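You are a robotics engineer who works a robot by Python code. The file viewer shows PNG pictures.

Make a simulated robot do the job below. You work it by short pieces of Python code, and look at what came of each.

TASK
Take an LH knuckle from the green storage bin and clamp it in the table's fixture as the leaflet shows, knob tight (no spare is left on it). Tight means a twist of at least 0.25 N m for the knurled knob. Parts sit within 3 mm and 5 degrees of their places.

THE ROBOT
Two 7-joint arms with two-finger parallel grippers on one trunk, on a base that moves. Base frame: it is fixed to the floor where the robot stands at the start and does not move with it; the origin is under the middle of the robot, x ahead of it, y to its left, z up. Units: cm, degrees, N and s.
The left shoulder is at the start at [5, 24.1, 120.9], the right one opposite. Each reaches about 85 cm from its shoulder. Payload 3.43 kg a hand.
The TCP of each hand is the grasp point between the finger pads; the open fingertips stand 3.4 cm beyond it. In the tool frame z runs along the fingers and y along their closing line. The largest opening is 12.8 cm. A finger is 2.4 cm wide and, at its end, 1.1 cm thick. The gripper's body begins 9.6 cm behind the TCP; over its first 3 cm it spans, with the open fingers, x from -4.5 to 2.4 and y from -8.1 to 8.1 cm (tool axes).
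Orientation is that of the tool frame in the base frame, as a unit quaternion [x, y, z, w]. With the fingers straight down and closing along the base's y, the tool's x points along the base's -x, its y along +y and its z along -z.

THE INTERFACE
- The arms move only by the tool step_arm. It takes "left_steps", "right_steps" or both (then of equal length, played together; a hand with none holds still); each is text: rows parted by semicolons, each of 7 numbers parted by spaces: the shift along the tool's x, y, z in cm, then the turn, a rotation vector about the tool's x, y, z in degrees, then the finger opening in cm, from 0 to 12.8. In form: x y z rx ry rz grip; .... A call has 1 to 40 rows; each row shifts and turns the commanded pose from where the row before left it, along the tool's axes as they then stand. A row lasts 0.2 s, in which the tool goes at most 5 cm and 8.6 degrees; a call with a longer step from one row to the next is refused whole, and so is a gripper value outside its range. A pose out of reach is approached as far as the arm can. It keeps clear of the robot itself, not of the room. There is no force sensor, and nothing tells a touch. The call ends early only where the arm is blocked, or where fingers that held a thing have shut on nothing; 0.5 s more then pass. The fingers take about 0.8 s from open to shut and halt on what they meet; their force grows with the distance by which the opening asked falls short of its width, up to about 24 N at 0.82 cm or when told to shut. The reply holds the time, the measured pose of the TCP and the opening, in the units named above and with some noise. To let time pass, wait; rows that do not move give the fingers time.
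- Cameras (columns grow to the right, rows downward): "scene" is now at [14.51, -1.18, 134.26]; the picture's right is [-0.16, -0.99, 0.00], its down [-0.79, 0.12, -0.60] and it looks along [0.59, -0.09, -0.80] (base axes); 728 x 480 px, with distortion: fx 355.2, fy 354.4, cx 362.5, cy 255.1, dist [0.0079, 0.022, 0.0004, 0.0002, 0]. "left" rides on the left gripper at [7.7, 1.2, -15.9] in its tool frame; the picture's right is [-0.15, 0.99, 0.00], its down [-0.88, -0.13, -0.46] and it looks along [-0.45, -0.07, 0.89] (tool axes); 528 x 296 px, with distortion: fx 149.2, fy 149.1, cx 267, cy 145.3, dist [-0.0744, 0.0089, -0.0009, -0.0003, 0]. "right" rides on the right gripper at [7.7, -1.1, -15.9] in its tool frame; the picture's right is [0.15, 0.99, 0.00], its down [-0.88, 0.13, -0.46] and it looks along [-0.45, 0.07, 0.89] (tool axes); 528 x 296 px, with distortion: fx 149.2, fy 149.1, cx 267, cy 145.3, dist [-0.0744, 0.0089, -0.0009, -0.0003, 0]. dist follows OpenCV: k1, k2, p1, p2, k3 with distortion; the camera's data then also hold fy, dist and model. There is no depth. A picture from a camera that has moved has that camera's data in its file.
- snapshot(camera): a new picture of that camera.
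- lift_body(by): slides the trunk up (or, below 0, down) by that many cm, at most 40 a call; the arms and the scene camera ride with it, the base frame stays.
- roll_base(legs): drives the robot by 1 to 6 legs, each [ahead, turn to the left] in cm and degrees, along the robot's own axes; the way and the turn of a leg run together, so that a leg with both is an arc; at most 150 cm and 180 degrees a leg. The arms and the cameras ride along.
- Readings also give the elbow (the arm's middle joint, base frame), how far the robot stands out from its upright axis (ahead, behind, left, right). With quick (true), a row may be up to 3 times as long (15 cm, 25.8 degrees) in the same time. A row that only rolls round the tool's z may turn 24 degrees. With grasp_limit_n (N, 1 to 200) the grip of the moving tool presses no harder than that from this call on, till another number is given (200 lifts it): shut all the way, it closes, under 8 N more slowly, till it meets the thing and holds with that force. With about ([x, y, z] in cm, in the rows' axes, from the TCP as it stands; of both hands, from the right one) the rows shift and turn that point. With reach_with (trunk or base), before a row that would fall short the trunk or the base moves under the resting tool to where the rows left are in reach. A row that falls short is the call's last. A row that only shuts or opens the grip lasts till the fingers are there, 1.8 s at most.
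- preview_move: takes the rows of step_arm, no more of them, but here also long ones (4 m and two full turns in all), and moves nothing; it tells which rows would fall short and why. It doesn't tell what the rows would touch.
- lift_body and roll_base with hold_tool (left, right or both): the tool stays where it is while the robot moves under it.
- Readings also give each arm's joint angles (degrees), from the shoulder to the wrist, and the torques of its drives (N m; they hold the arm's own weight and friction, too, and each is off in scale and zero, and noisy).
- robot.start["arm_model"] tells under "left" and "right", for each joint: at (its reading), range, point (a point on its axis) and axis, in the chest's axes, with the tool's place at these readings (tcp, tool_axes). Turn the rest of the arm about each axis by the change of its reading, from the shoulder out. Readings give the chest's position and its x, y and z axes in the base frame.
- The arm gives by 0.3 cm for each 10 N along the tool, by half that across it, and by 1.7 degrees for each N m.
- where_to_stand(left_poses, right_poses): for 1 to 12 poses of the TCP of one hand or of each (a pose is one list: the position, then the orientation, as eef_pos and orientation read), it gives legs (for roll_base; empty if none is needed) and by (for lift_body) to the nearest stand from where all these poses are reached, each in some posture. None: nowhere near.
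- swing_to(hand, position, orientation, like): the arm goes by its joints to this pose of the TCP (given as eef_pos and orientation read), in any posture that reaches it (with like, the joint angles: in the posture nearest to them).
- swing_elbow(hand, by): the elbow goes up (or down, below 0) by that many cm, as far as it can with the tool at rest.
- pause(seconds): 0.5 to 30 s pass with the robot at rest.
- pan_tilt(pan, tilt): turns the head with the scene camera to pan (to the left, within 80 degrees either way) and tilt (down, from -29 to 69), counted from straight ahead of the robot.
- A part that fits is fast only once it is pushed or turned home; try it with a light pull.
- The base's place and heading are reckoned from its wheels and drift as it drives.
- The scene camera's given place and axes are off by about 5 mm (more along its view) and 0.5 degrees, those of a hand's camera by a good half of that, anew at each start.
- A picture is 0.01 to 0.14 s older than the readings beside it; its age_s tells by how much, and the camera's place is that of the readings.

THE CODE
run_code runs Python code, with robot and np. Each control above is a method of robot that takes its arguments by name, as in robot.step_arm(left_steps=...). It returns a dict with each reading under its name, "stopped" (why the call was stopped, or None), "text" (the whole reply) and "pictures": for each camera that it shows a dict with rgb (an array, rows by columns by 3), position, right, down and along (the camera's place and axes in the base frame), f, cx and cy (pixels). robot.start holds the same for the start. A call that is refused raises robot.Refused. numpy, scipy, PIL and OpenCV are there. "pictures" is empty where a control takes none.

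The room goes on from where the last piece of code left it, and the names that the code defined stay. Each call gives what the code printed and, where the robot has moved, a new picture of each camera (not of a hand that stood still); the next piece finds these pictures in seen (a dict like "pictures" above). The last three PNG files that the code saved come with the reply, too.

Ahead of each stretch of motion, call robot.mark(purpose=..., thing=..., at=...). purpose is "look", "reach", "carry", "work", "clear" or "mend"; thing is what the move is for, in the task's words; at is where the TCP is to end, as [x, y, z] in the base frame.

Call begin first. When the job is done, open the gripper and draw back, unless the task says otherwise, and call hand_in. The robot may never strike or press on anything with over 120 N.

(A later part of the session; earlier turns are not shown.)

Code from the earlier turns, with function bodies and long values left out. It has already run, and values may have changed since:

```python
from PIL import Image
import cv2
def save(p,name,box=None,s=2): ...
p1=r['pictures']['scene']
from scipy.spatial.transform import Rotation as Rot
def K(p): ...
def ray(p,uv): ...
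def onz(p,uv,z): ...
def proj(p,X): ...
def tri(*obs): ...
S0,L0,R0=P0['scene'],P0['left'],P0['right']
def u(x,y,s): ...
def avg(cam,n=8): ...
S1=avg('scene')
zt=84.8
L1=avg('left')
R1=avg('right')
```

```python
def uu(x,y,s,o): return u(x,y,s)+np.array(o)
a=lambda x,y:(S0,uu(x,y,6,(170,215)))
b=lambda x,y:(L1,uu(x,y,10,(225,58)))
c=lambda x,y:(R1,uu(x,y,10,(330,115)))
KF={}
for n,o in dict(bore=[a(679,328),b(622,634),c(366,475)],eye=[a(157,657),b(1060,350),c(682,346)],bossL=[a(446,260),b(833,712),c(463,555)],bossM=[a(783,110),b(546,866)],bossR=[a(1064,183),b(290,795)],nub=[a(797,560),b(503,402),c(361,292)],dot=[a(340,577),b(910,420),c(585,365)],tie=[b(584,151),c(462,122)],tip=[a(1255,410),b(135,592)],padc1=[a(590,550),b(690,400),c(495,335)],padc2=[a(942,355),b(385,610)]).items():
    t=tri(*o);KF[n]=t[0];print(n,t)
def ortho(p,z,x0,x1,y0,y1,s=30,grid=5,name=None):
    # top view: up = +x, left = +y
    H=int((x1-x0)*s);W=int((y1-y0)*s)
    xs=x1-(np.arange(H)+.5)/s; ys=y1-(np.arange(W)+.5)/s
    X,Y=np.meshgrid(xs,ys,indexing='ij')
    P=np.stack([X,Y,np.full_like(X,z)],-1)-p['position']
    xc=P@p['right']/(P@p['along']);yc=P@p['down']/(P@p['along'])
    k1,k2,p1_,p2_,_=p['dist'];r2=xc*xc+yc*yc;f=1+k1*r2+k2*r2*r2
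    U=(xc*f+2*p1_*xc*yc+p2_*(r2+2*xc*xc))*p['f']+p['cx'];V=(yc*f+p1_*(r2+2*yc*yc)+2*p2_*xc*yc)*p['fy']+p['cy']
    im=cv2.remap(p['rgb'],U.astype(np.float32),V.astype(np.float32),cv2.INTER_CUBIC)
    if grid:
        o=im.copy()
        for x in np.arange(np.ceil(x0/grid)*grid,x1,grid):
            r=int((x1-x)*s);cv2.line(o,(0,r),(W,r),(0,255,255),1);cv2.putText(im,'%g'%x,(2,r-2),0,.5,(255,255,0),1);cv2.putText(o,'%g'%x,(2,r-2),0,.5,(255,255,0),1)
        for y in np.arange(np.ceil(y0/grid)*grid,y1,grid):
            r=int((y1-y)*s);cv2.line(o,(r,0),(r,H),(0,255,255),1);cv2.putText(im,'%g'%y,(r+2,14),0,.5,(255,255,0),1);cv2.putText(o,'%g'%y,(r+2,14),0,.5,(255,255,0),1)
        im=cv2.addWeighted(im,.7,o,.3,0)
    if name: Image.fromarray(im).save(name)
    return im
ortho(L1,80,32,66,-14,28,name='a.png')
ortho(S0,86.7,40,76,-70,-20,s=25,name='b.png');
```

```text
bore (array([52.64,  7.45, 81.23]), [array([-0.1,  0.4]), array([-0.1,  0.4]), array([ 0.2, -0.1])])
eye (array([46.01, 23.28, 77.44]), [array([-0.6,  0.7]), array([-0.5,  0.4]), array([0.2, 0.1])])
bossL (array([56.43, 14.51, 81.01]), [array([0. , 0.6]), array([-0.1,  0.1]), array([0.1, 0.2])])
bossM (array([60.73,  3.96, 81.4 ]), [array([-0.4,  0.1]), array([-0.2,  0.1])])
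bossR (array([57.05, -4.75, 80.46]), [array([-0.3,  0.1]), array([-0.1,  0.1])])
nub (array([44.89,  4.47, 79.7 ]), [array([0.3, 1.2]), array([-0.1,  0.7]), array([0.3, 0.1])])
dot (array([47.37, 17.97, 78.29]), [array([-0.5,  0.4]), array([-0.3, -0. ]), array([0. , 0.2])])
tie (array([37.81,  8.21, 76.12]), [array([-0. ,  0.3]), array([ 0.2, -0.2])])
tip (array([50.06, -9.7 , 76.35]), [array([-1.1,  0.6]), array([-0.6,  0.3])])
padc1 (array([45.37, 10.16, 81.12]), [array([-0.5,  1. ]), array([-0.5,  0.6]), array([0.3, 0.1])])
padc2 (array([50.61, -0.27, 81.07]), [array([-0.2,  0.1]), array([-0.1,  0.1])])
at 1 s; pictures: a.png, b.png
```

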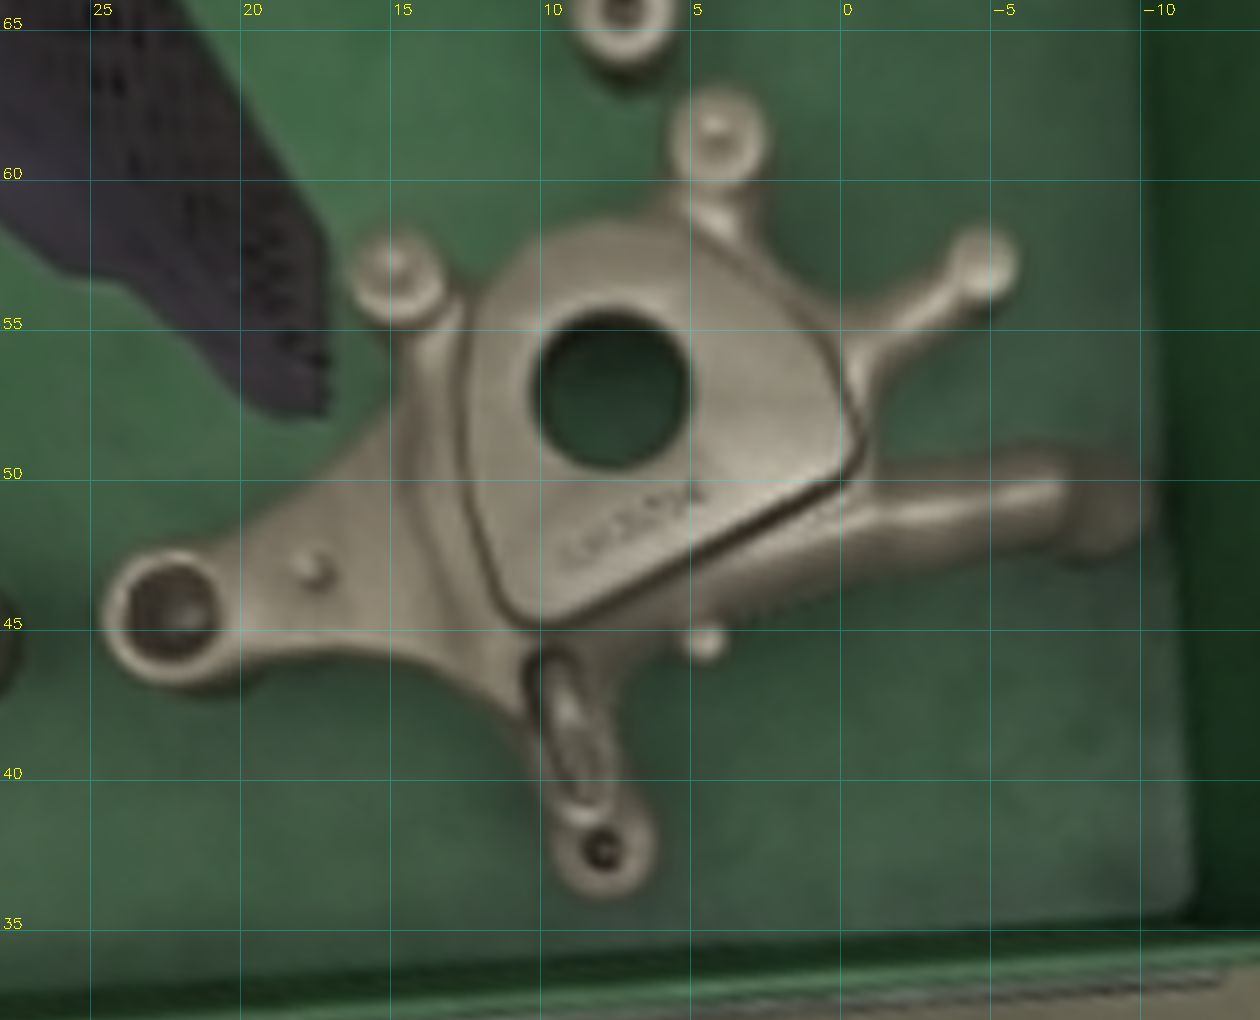

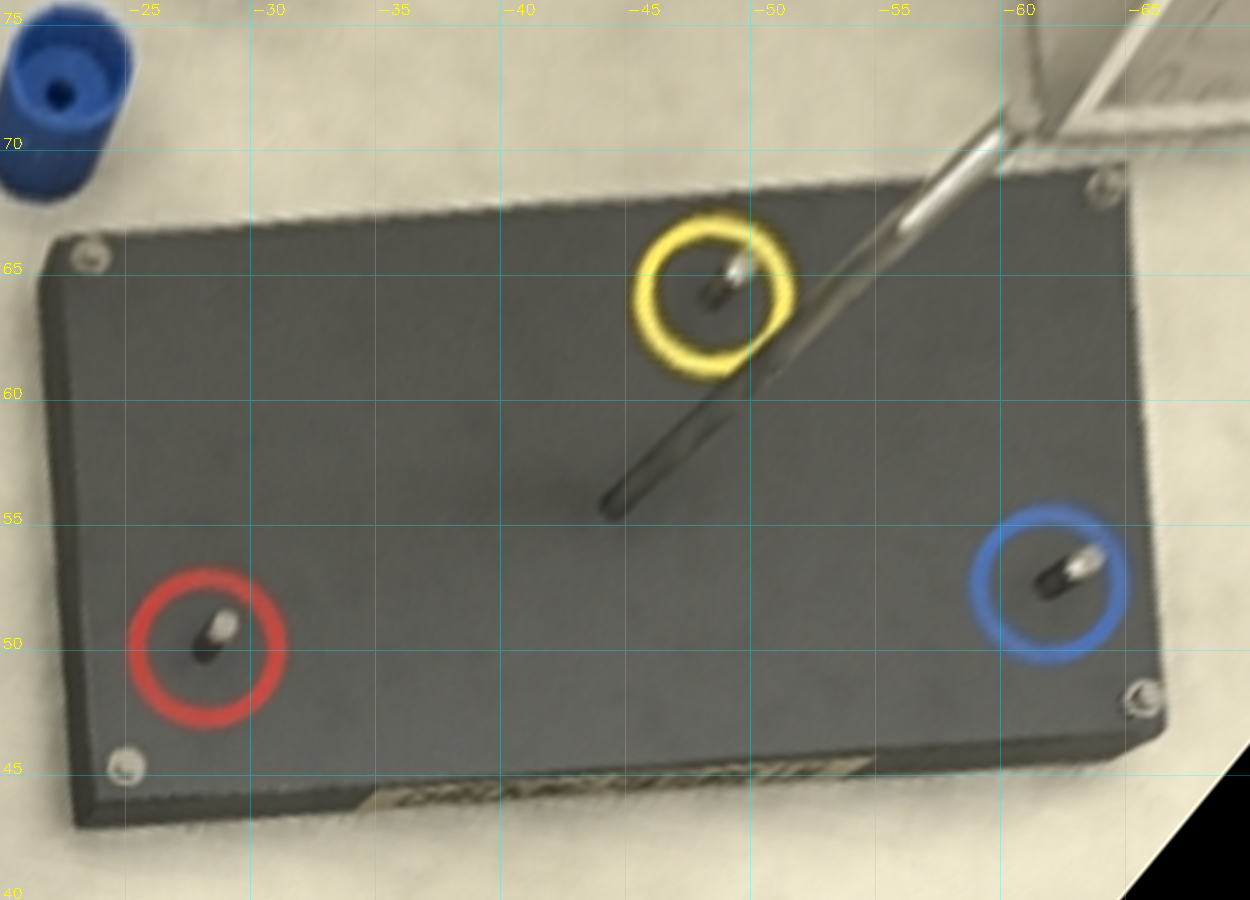

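```python
robot.mark(purpose="look",thing="floor beside the table",at=[31.79,-39.62,118.13])
r=robot.pan_tilt(pan=-80,tilt=36)
```

```text
at 3 s; pictures: scene
```

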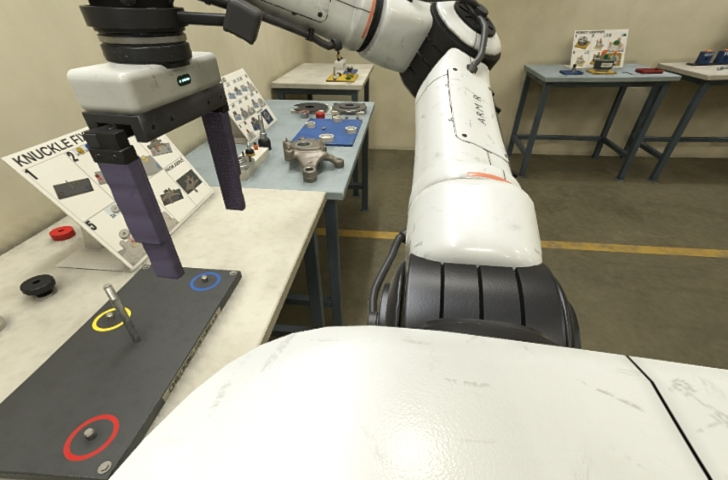

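```python
from scipy.optimize import least_squares
AM=robot.start['arm_model']
def fk(h,q):
    m=AM[h];R=np.eye(3);t=np.zeros(3);pts=[];axs=[]
    for i in range(7):
        p=np.array(m['point'][i]);ax=np.array(m['axis'][i]);ax=ax/np.linalg.norm(ax)
        pts.append(R@p+t);axs.append(R@ax)
        Ri=Rot.from_rotvec(ax*np.radians(q[i]-m['at'][i])).as_matrix()
        t=R@(p-Ri@p)+t;R=R@Ri
    return R@np.array(m['tcp'])+t,R@np.array(m['tool_axes']).T,np.array(pts),np.array(axs)
def Rz(a): return Rot.from_euler('z',a,degrees=True).as_matrix()
def tool(camaz,tilt=0):
    # camaz: azimuth of tool +x (camera side); tilt>0: fingers lean toward that azimuth (camera on top)
    x=np.array([1.,0,0]);z=np.array([0,0,-1.]);y=np.cross(z,x)
    R=np.stack([x,y,z],1)
    return Rz(camaz)@Rot.from_euler('y',-tilt,degrees=True).as_matrix()@R
def ik_all(h,pos,R,stand,n=40,seed=0):
    x,y,hd,z=stand;C=Rz(hd);o=np.array([x,y,z]);p=C.T@(np.array(pos)-o);Rc=C.T@R
    rg=np.array(AM[h]['range']);rs=np.random.RandomState(seed);out=[]
    for k in range(n):
        q0=rs.uniform(rg[:,0]+5,rg[:,1]-5)
        def f(q):
            a,b,_,_=fk(h,q);return np.r_[a-p,20*Rot.from_matrix(Rc.T@b).as_rotvec()]
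        s=least_squares(f,q0,bounds=(rg[:,0]+2,rg[:,1]-2),max_nfev=40)
        if s.cost<1e-3:
            pts=fk(h,s.x)[2];out.append((s.x.round(0),(C@pts[3]+o).round(0),(C@pts[5]+o).round(0)))
    return sorted(out,key=lambda t:-t[1][2])
print(tool(0,30))
st=(13.4,-41.4,-72,120.85)
for az,ti in ((-60,50),(120,-50)):
    R=tool(az,ti);pos=np.array([100,-74,86])-2.5*R[:,2]
    print(az,ti)
    for s in ik_all('left',pos,R,st,16): print(s)
print('leg of leaflet',onz(S1,uu(230,810,7,(320,85)),85),onz(S0,u(1180,197,2),85),onz(S0,u(1215,232,2),85))
print(tri((S1,uu(275,672,7,(320,85))),(S0,u(1233,135,2))))
```

```text
[[ 0.866  0.     0.5  ]
 [ 0.    -1.     0.   ]
 [ 0.5    0.    -0.866]]
-60 50
(array([  89.,   66., -145.,   44., -155.,  -20.,   95.]), array([ 69., -43., 119.]), array([ 90., -57., 103.]))
(array([ 61.,  71., -89.,  44., -36.,  21., -50.]), array([ 68., -40., 115.]), array([ 90., -57., 103.]))
(array([ 39.,  68., -47.,  44., -68.,  28., -38.]), array([ 68., -39., 112.]), array([ 90., -57., 103.]))
(array([ 69.,  28., 104.,  44., 153.,  61., -86.]), array([ 61., -57., 111.]), array([ 90., -57., 103.]))
(array([ 33.,  65., -33.,  44., -79.,  31., -36.]), array([ 67., -39., 110.]), array([ 90., -57., 103.]))
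(array([ 55.,  28.,  79.,  44.,  -2., -64., 108.]), array([ 60., -54., 106.]), array([ 90., -57., 103.]))
(array([ 27.,  53.,   4.,  44.,  70., -44., 143.]), array([ 65., -41., 105.]), array([ 90., -57., 103.]))
(array([ 37.,  37.,  43.,  44.,  33., -59., 128.]), array([ 61., -48., 103.]), array([ 90., -57., 103.]))
(array([  40.,   35.,   49.,   44., -153.,   61.,  -55.]), array([ 61., -49., 103.]), array([ 90., -57., 103.]))
120 -50
(array([ 85.,  36., 135.,  44., 121.,  50.,  80.]), array([ 64., -56., 117.]), array([ 90., -57., 103.]))
(array([  76.,   70., -117.,   44.,   -9.,   19.,  115.]), array([ 69., -41., 117.]), array([ 90., -57., 103.]))
(array([ 82.,  34., 129.,  44., 128.,  52.,  82.]), array([ 63., -56., 116.]), array([ 90., -57., 103.]))
(array([ 61.,  28.,  89.,  44., -12., -63., -77.]), array([ 60., -56., 108.]), array([ 90., -57., 103.]))
(array([ 27.,  58.,  -9.,  44.,  82., -39., -35.]), array([ 66., -40., 107.]), array([ 90., -57., 103.]))
(array([ 53.,  29.,  76.,  44.,   1., -64., -70.]), array([ 60., -54., 106.]), array([ 90., -57., 103.]))
(array([ 49.,  30.,  67.,  44.,   9., -63., -65.]), array([ 60., -53., 104.]), array([ 90., -57., 103.]))
(array([ 30.,  44.,  25.,  44.,  52., -53., -43.]), array([ 63., -44., 103.]), array([ 90., -57., 103.]))
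leg of leaflet [ 90.505 -70.792  85.   ] [ 91.193 -71.644  85.   ] [ 83.219 -71.591  85.   ]
(array([ 75.86, -60.09, 100.15]), [array([-1.7, -1.4]), array([1.3, 2.6])])
at 3 s; pictures: none, as the robot has not moved
```

```python
robot.mark(purpose="reach",thing="red support (leaflet step 2)",at=[99.3,-72.2,87.8])
r=robot.roll_base(legs=[[0,-71.6],[43.5,0]])
print(r['text'])
robot.mark(purpose="look",thing="leaflet",at=list(map(float,r['left_eef_pos'])))
r=robot.pan_tilt(pan=52,tilt=33)
```

```text
t: 12.3
left_eef_pos: [24.24, -69.18, 113.4]
left_orientation: [0.588, 0.809, -0.001, 0.0]
left_width: 12.8
left_joint angles: [124.8, 12.3, -106.4, 85.0, 124.5, -86.2, 66.6]
left_joint torques: [13.09, 1.5, 4.02, -2.98, -0.02, 0.01, 0.05]
left_elbow: [45.37, -48.27, 137.89]
right_eef_pos: [-19.11, -70.23, 118.13]
right_orientation: [0.589, 0.808, 0.0, 0.0]
right_width: 12.78
right_joint angles: [-2.2, 108.4, 31.4, 112.1, -60.7, 108.1, -147.7]
right_joint torques: [4.98, 9.36, 5.99, -3.3, 0.05, 0.15, 0.02]
right_elbow: [-39.53, -50.69, 131.63]
trunk travel left (down, up): [-38.0, 2.1]
robot x, y, heading: [8.87, -28.09, -72.2]
stands out: [48.5, 28.0, 35.4, 60.2]
chest position: [8.86, -27.7, 120.96]
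chest axes: [[0.3052, -0.9523, 0.0], [0.9523, 0.3052, 0.0], [0.0, 0.0, 1.0]]
head pan, tilt: [-80.1, 36.1]
stopped in leg 2: the robot was blocked (the scanner: something stands in the base's way); the commanded pose is now the measured one
at 15 s; pictures: scene, right, left
```

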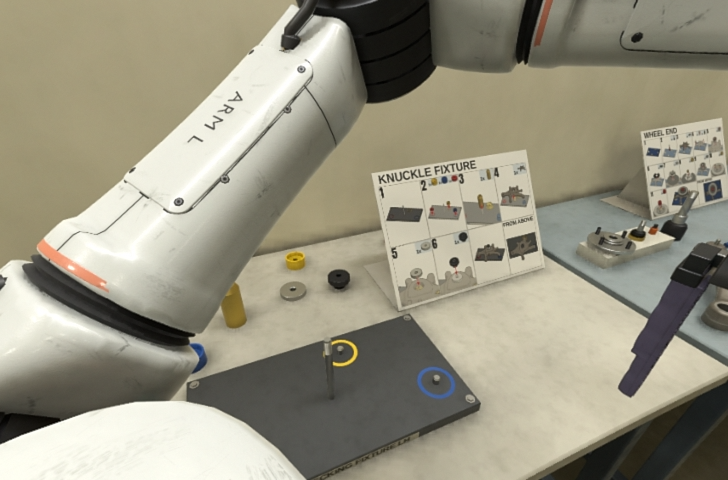

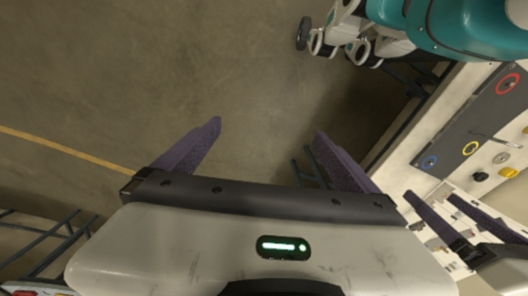

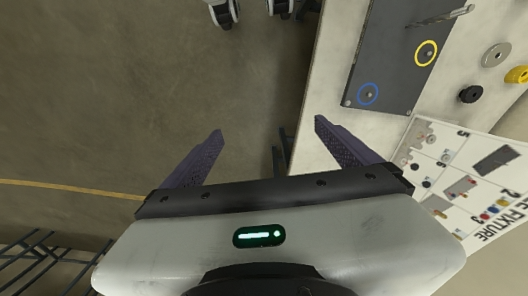

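```python
S2=avg('scene');L2=avg('left');R2=avg('right')
def rect(p,corn,W=1400,H=1000):
    # corn: TL,TR,BR,BL 3D
    TL,TR,BR,BL=map(np.array,corn)
    s,t=np.meshgrid((np.arange(W)+.5)/W,(np.arange(H)+.5)/H)
    s=s*1.06-.03;t=t*1.06-.03
    P=(1-t)[...,None]*((1-s)[...,None]*TL+s[...,None]*TR)+t[...,None]*((1-s)[...,None]*BL+s[...,None]*BR)
    uv=proj(p,P.reshape(-1,3)).reshape(H,W,2).astype(np.float32)
    return cv2.remap(p['rgb'],uv[...,0],uv[...,1],cv2.INTER_LANCZOS4)
save(S2,'a.png',(365,142,555,318),7)
save(np.ascontiguousarray(np.rot90(L2['rgb'][100:270,380:528])),'b.png',s=8)
im=np.zeros((130,400,3),np.uint8);im[:,:220]=R2['rgb'][:130,280:500];im[:,220:]=L2['rgb'][:130,190:370]
save((255*(im/255.)**.6).astype(np.uint8),'c.png',s=4)
```

```text
at 15 s; pictures: a.png, b.png, c.png
```

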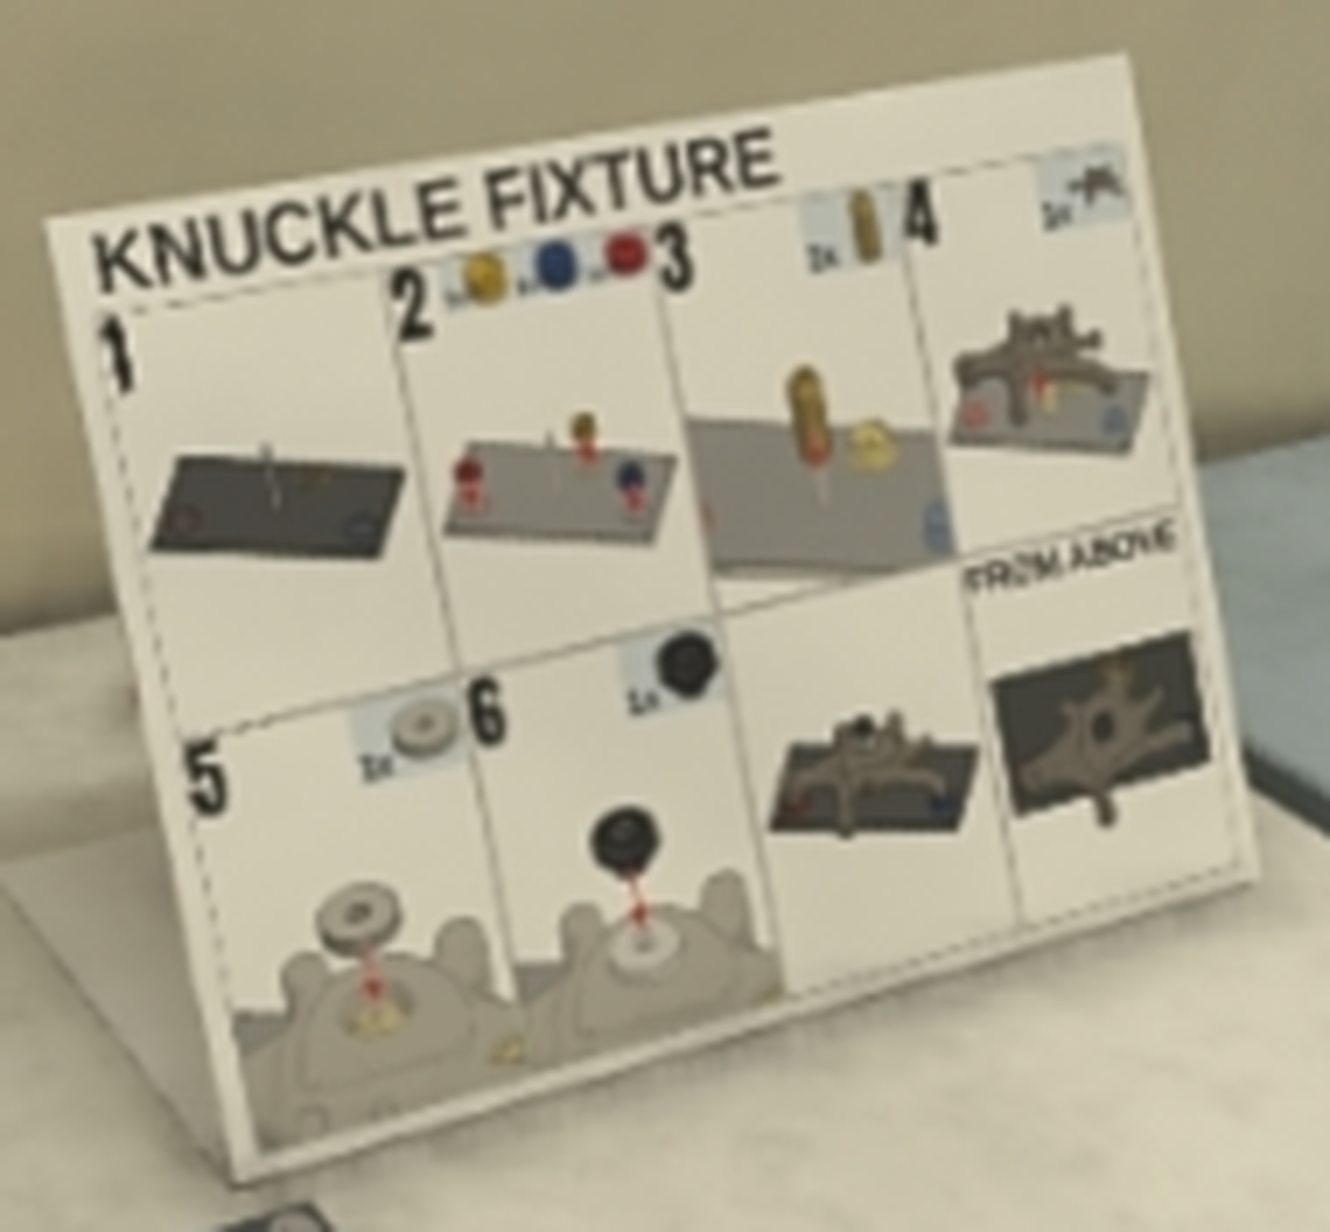

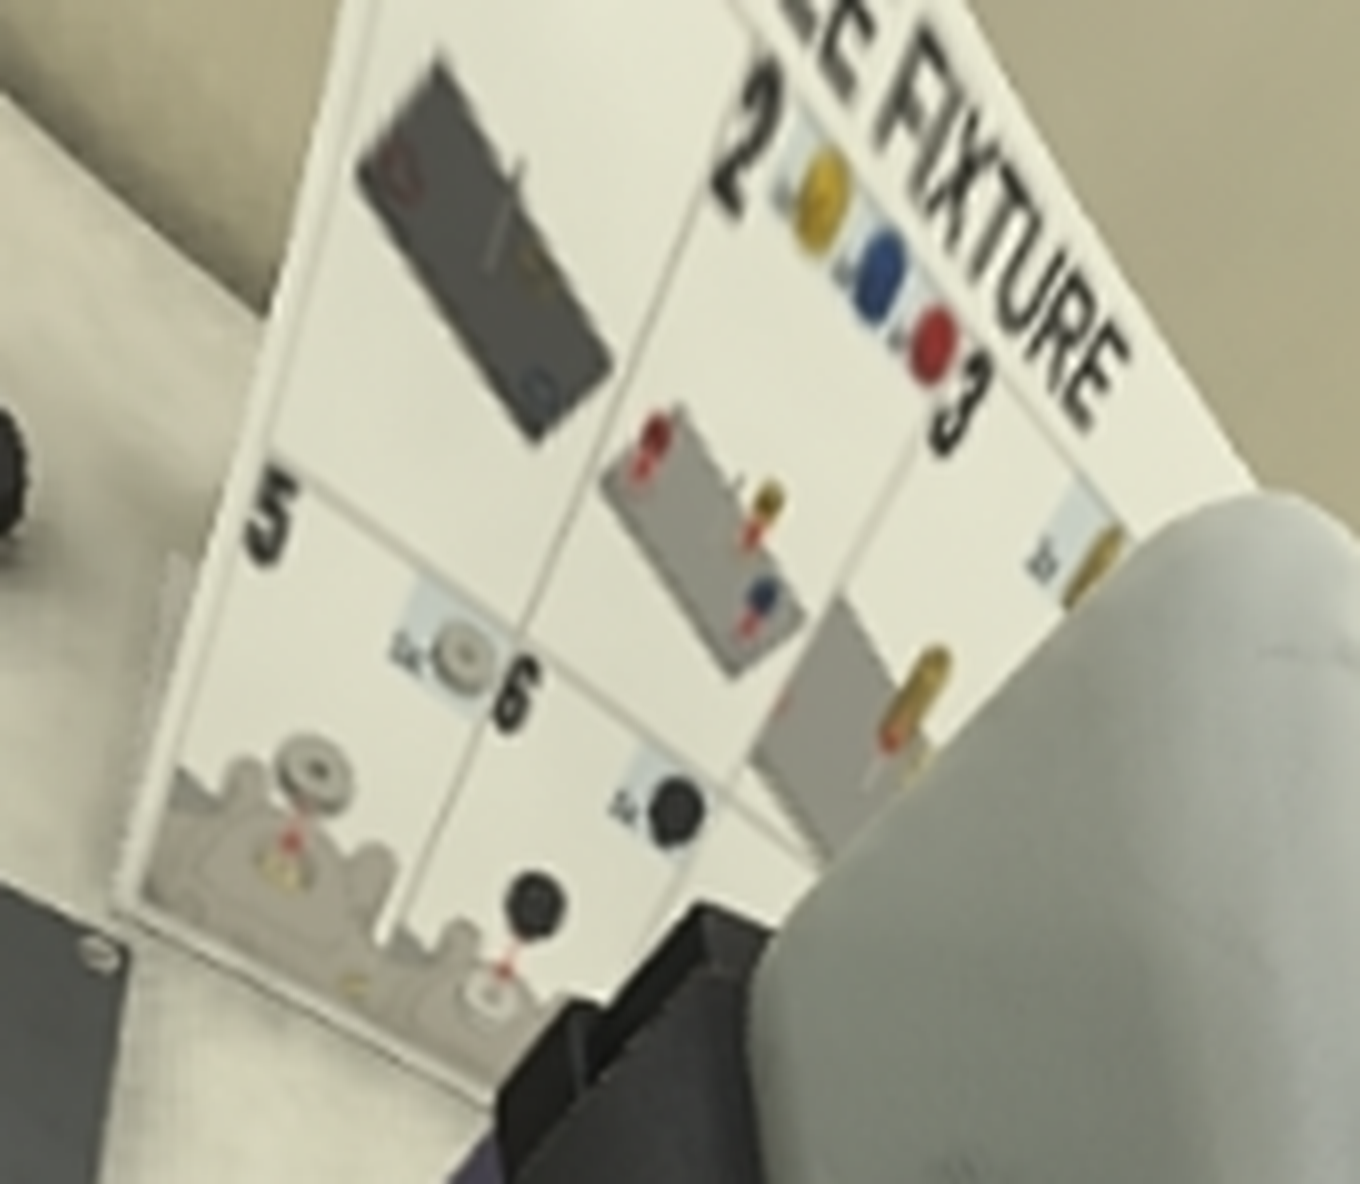

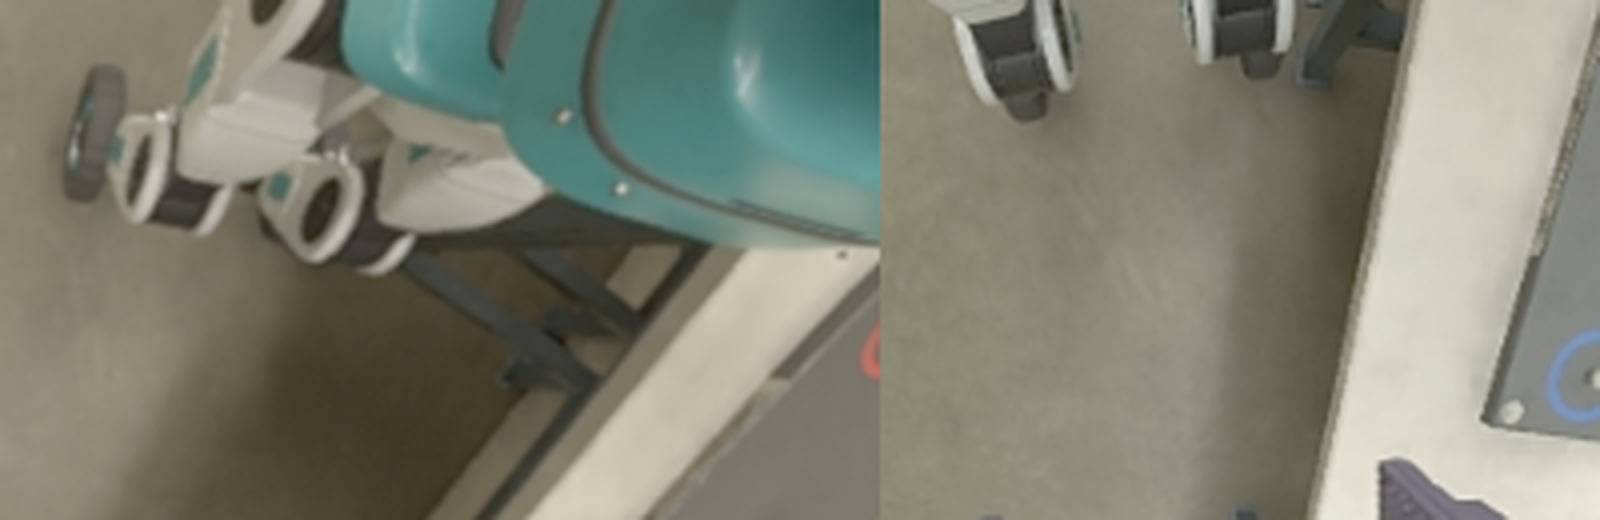

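```python
im=(255*(L2['rgb']/255.)**.6).astype(np.uint8)
save(im,'a.png',(260,0,340,50),14)
im=(255*(S0['rgb']/255.)**.6).astype(np.uint8)
save(im,'b.png',(355,330,475,460),8)
save(S2,'c.png',s=2)
for uv in [(294,21),(302,22)]: print(onz(L2,uv,0))
print('blue ring',onz(L2,(368,94),86.7),onz(S2,(436,382),86.7),'yel',onz(L2,(426,53),86.7),onz(S2,(341,352),86.7))
```

```text
[ 36.134 -26.275   0.   ]
[ 41.882 -25.814   0.   ]
blue ring [ 51.889 -62.314  86.7  ] [ 51.468 -62.647  86.7  ] yel [ 63.495 -49.031  86.7  ] [ 63.227 -49.622  86.7  ]
at 15 s; pictures: a.png, b.png, c.png
```

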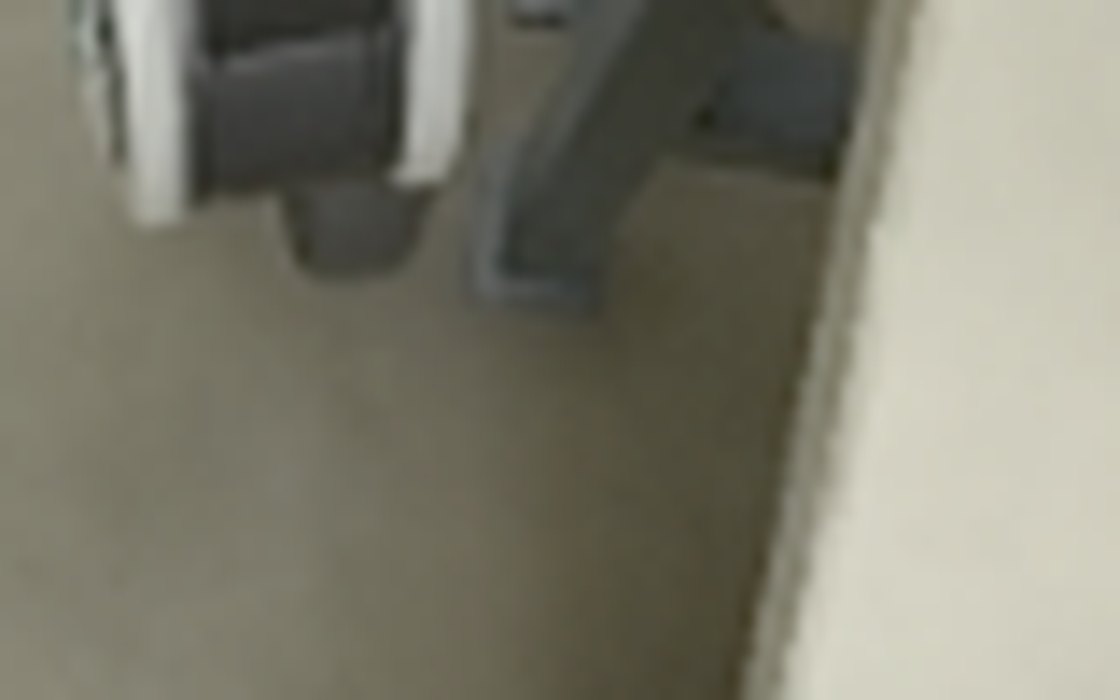

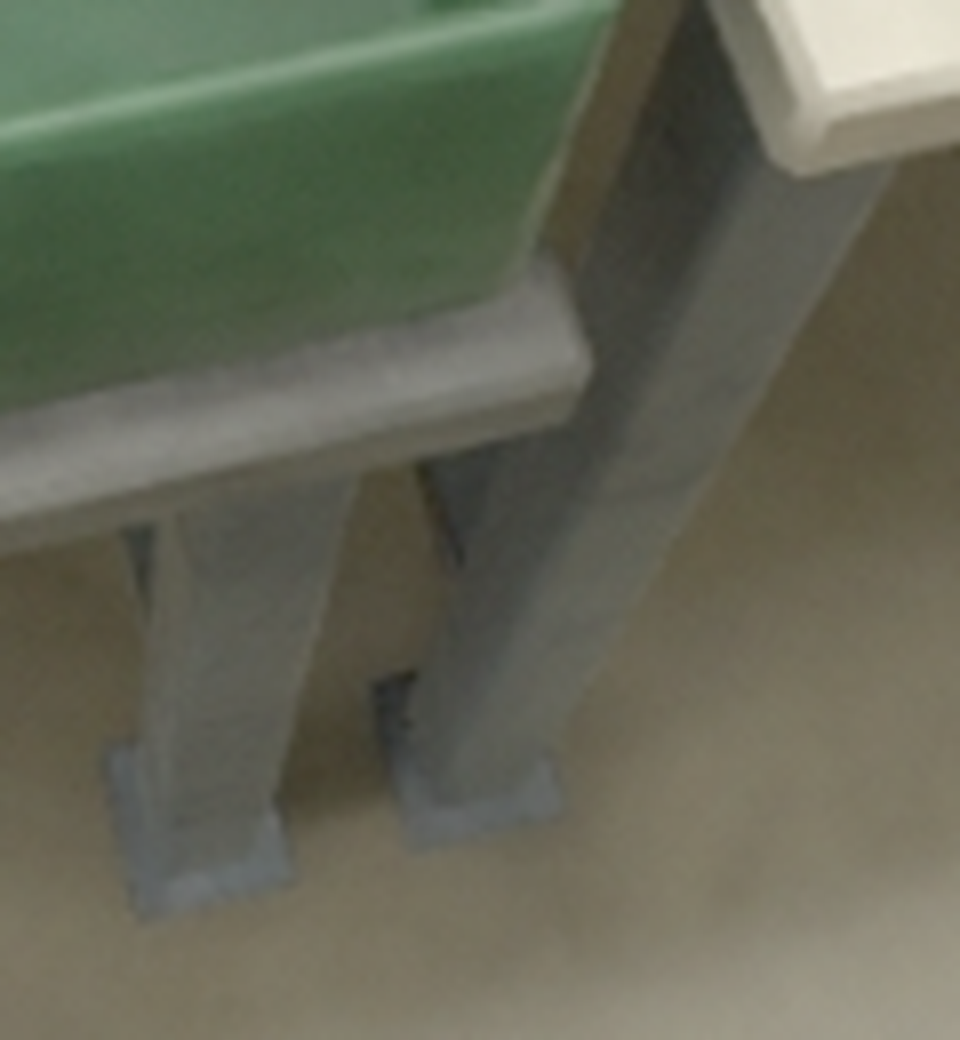

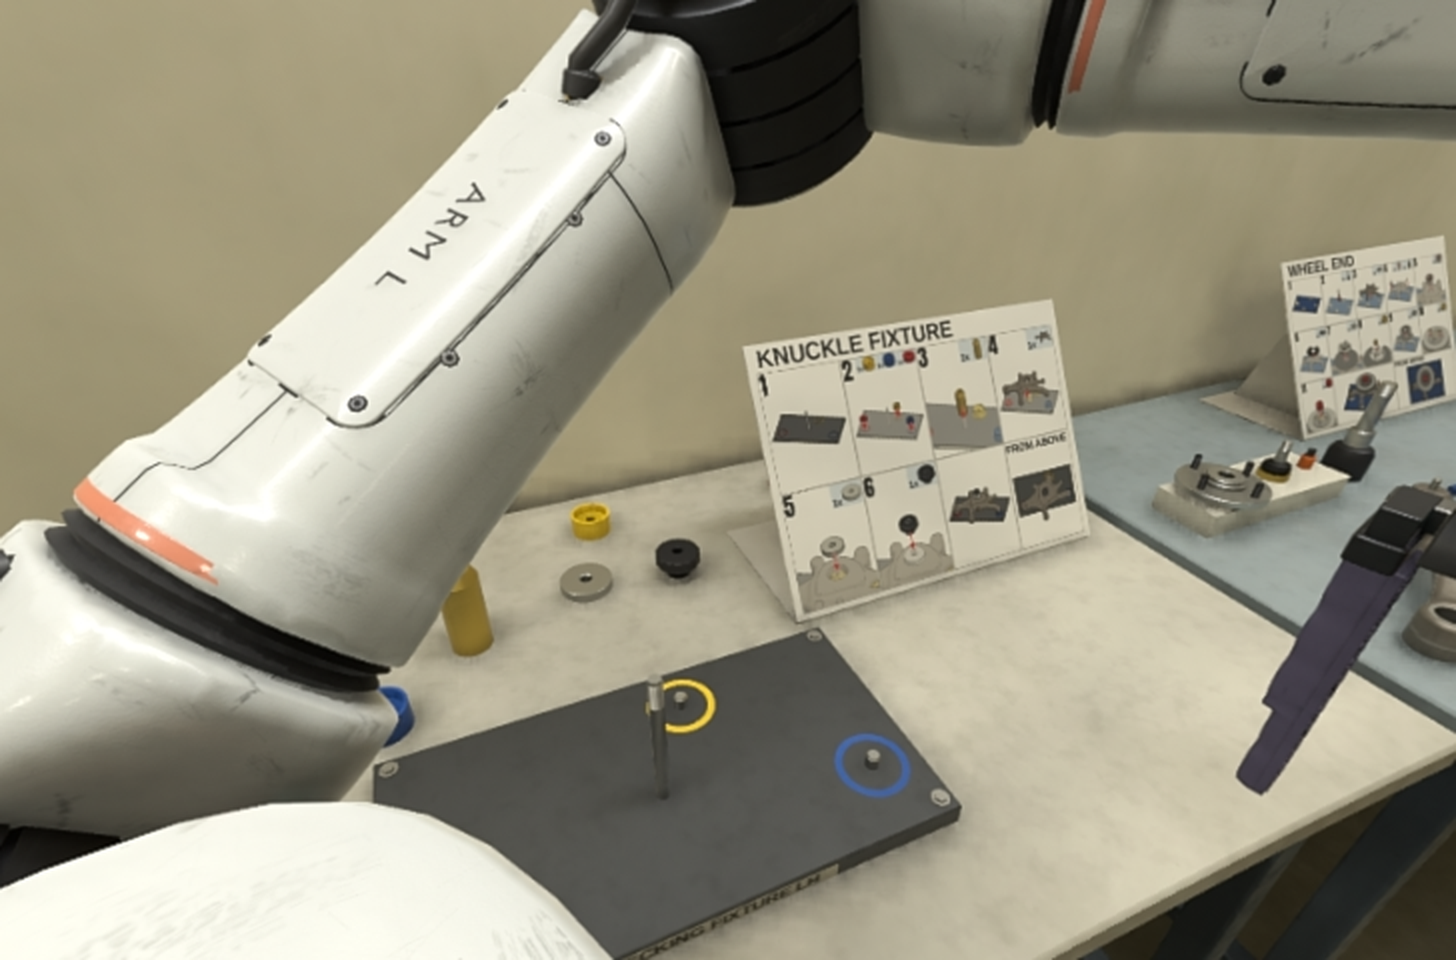

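```python
robot.mark(purpose="reach",thing="red support (leaflet step 2)",at=[99.3,-72.2,87.8])
r=robot.roll_base(legs=[[0,-17],[19.2,32]])
print(r['text'])
```

```text
t: 21.8
left_eef_pos: [38.38, -82.02, 113.47]
left_orientation: [0.491, 0.871, 0.0, 0.0]
left_width: 12.8
left_joint angles: [124.7, 12.4, -106.3, 85.0, 124.4, -86.3, 66.6]
left_joint torques: [13.14, 1.59, 4.02, -2.98, -0.04, 0.02, 0.04]
left_elbow: [54.3, -56.62, 138.13]
right_eef_pos: [-3.46, -93.13, 118.16]
right_orientation: [0.492, 0.87, -0.001, -0.001]
right_width: 12.78
right_joint angles: [-2.2, 108.4, 31.4, 112.2, -60.7, 108.0, -147.6]
right_joint torques: [4.81, 9.53, 6.03, -3.44, 0.04, 0.15, 0.01]
right_elbow: [-28.39, -78.7, 131.57]
trunk travel left (down, up): [-38.0, 2.1]
robot x, y, heading: [13.81, -45.21, -58.9]
stands out: [48.5, 28.0, 35.4, 60.2]
chest position: [13.96, -45.29, 120.98]
chest axes: [[0.5158, -0.8567, 0.0], [0.8567, 0.5158, 0.0], [0.0, 0.0, 1.0]]
head pan, tilt: [51.9, 33.0]
stopped in leg 2: the robot was blocked (the scanner: something stands in the base's way); the commanded pose is now the measured one
at 22 s; pictures: scene, right, left
```

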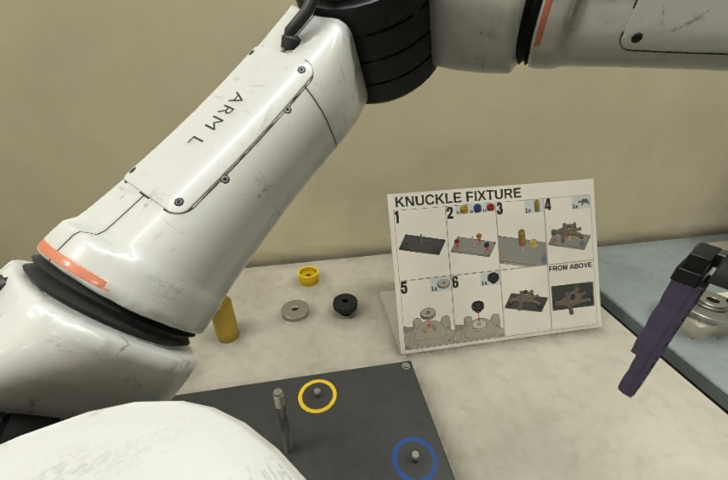

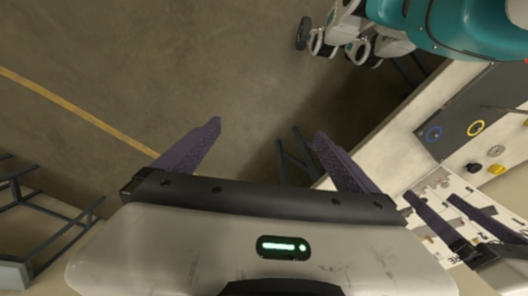

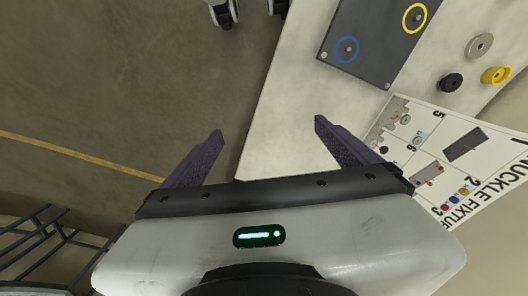

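```python
S3=avg('scene');L3=avg('left');R3=avg('right')
def score(im,col):
    f=im.astype(float);r,g,b=f[...,0],f[...,1],f[...,2]
    return {'red':r-(g+b)/2,'yellow':(r+g)/2-b,'blue':b-(r+g)/2}[col]
def ring(p,col,c,z=86.7,R=2.85):
    c=np.array(c[:2],float)
    for it in range(4):
        th=np.radians(np.arange(0,360,5));rr=np.linspace(R-(1.6 if it==0 else 1.0),R+(1.6 if it==0 else 1.0),41)
        P=np.stack([c[0]+np.outer(np.cos(th),rr),c[1]+np.outer(np.sin(th),rr),np.full((len(th),len(rr)),z)],-1)
        uv=proj(p,P.reshape(-1,3)).reshape(len(th),len(rr),2).astype(np.float32)
        s=cv2.remap(score(p['rgb'],col).astype(np.float32),uv[...,0],uv[...,1],cv2.INTER_CUBIC,borderValue=0)
        inside=((uv[...,0]>0)&(uv[...,1]>0)&(uv[...,0]<p['rgb'].shape[1]-1)&(uv[...,1]<p['rgb'].shape[0]-1)).all(1)
        s=s-np.percentile(s,20);mx=s.max(1);ok=(mx>.6*np.percentile(mx,85))&inside
        w=np.clip(s-.3*mx[:,None],0,None);rad=(w*rr).sum(1)/(w.sum(1)+1e-9)
        pts=c+np.stack([np.cos(th),np.sin(th)],1)*rad[:,None];pts=pts[ok]
        f=least_squares(lambda v:np.linalg.norm(pts-v[:2],axis=1)-v[2],[*c,R],loss='soft_l1',f_scale=.03)
        c=f.x[:2]
    return np.r_[c,z],f.x[2],ok.sum(),np.std(f.fun)
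old=dict(red=(49.85,-28.09),yellow=(63.78,-48.07),blue=(52.44,-61.73))
for nm,ps in (('start',(S0,S1,L1,R1)),('now',(S3,L3,R3))):
  for col in old:
    obs=[]
    for p in ps:
        try:
            c=np.array(old[col])+((-1,-1.5) if nm=='now' else 0)
            q=ring(p,col,c)
            if q[2]>30 and q[3]<.12: obs.append((p,proj(p,q[0])[0]));print(nm,col,q[0],round(q[1],3),q[2],round(q[3],3))
        except Exception as e: pass
    if len(obs)>1: print('  ->',tri(*obs))
save(S3,'a.png',s=2);save(L3,'b.png',(300,0,528,240),5);save(S3,'c.png',(380,172,610,360),6)
```

```text
start red [ 50.058 -28.278  86.7  ] 2.794 72 0.006
start red [ 49.991 -28.065  86.7  ] 2.782 72 0.006
start red [ 49.749 -28.004  86.7  ] 2.748 72 0.019
start red [ 50.084 -28.126  86.7  ] 2.759 72 0.014
  -> (array([ 49.92, -28.1 ,  86.77]), [array([-0.6,  0.5]), array([ 0.4, -0.2]), array([-0.2,  0.6]), array([ 0.2, -0.3])])
start yellow [ 64.162 -48.537  86.7  ] 2.776 67 0.039
start yellow [ 64.001 -48.241  86.7  ] 2.746 54 0.018
start yellow [ 63.735 -48.031  86.7  ] 2.721 57 0.027
start yellow [ 64.279 -48.496  86.7  ] 2.766 37 0.037
  -> (array([ 64.11, -48.43,  86.61]), [array([-0.6,  0.6]), array([ 0.3, -0.2]), array([-0.2,  0.7]), array([ 0.2, -0.4])])
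start blue [ 52.618 -61.994  86.7  ] 2.798 72 0.02
start blue [ 52.463 -61.596  86.7  ] 2.775 72 0.022
start blue [ 52.291 -61.233  86.7  ] 2.715 42 0.029
start blue [ 52.492 -60.634  86.7  ] 2.962 41 0.089
  -> (array([ 51.9 , -60.45,  87.56]), [array([-2.2,  0.4]), array([-0.9,  0.1]), array([-1.2,  0. ]), array([-0.5, -0.3])])
numpy/_core/_methods.py:222: RuntimeWarning: Degrees of freedom <= 0 for slice
  ret = _var(a, axis=axis, dtype=dtype, out=out, ddof=ddof,
numpy/_core/_methods.py:180: RuntimeWarning: invalid value encountered in divide
  arrmean = um.true_divide(arrmean, div, out=arrmean,
numpy/_core/_methods.py:214: RuntimeWarning: invalid value encountered in scalar divide
  ret = ret.dtype.type(ret / rcount)
now yellow [ 63.318 -49.559  86.7  ] 2.787 72 0.005
now yellow [ 63.378 -49.094  86.7  ] 2.794 63 0.009
now yellow [ 63.893 -49.004  86.7  ] 2.768 49 0.027
  -> (array([ 62.85, -49.57,  87.39]), [array([-0.2, -0.2]), array([-0.3,  0.1]), array([0., 0.])])
now blue [ 51.605 -62.75   86.7  ] 2.799 53 0.004
now blue [ 51.628 -62.34   86.7  ] 2.789 72 0.007
now blue [ 52.078 -62.269  86.7  ] 2.773 50 0.021
  -> (array([ 51.33, -62.58,  87.31]), [array([-0.4, -0.2]), array([-0.3,  0.1]), array([0.1, 0. ])])
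at 22 s; pictures: a.png, b.png, c.png
```

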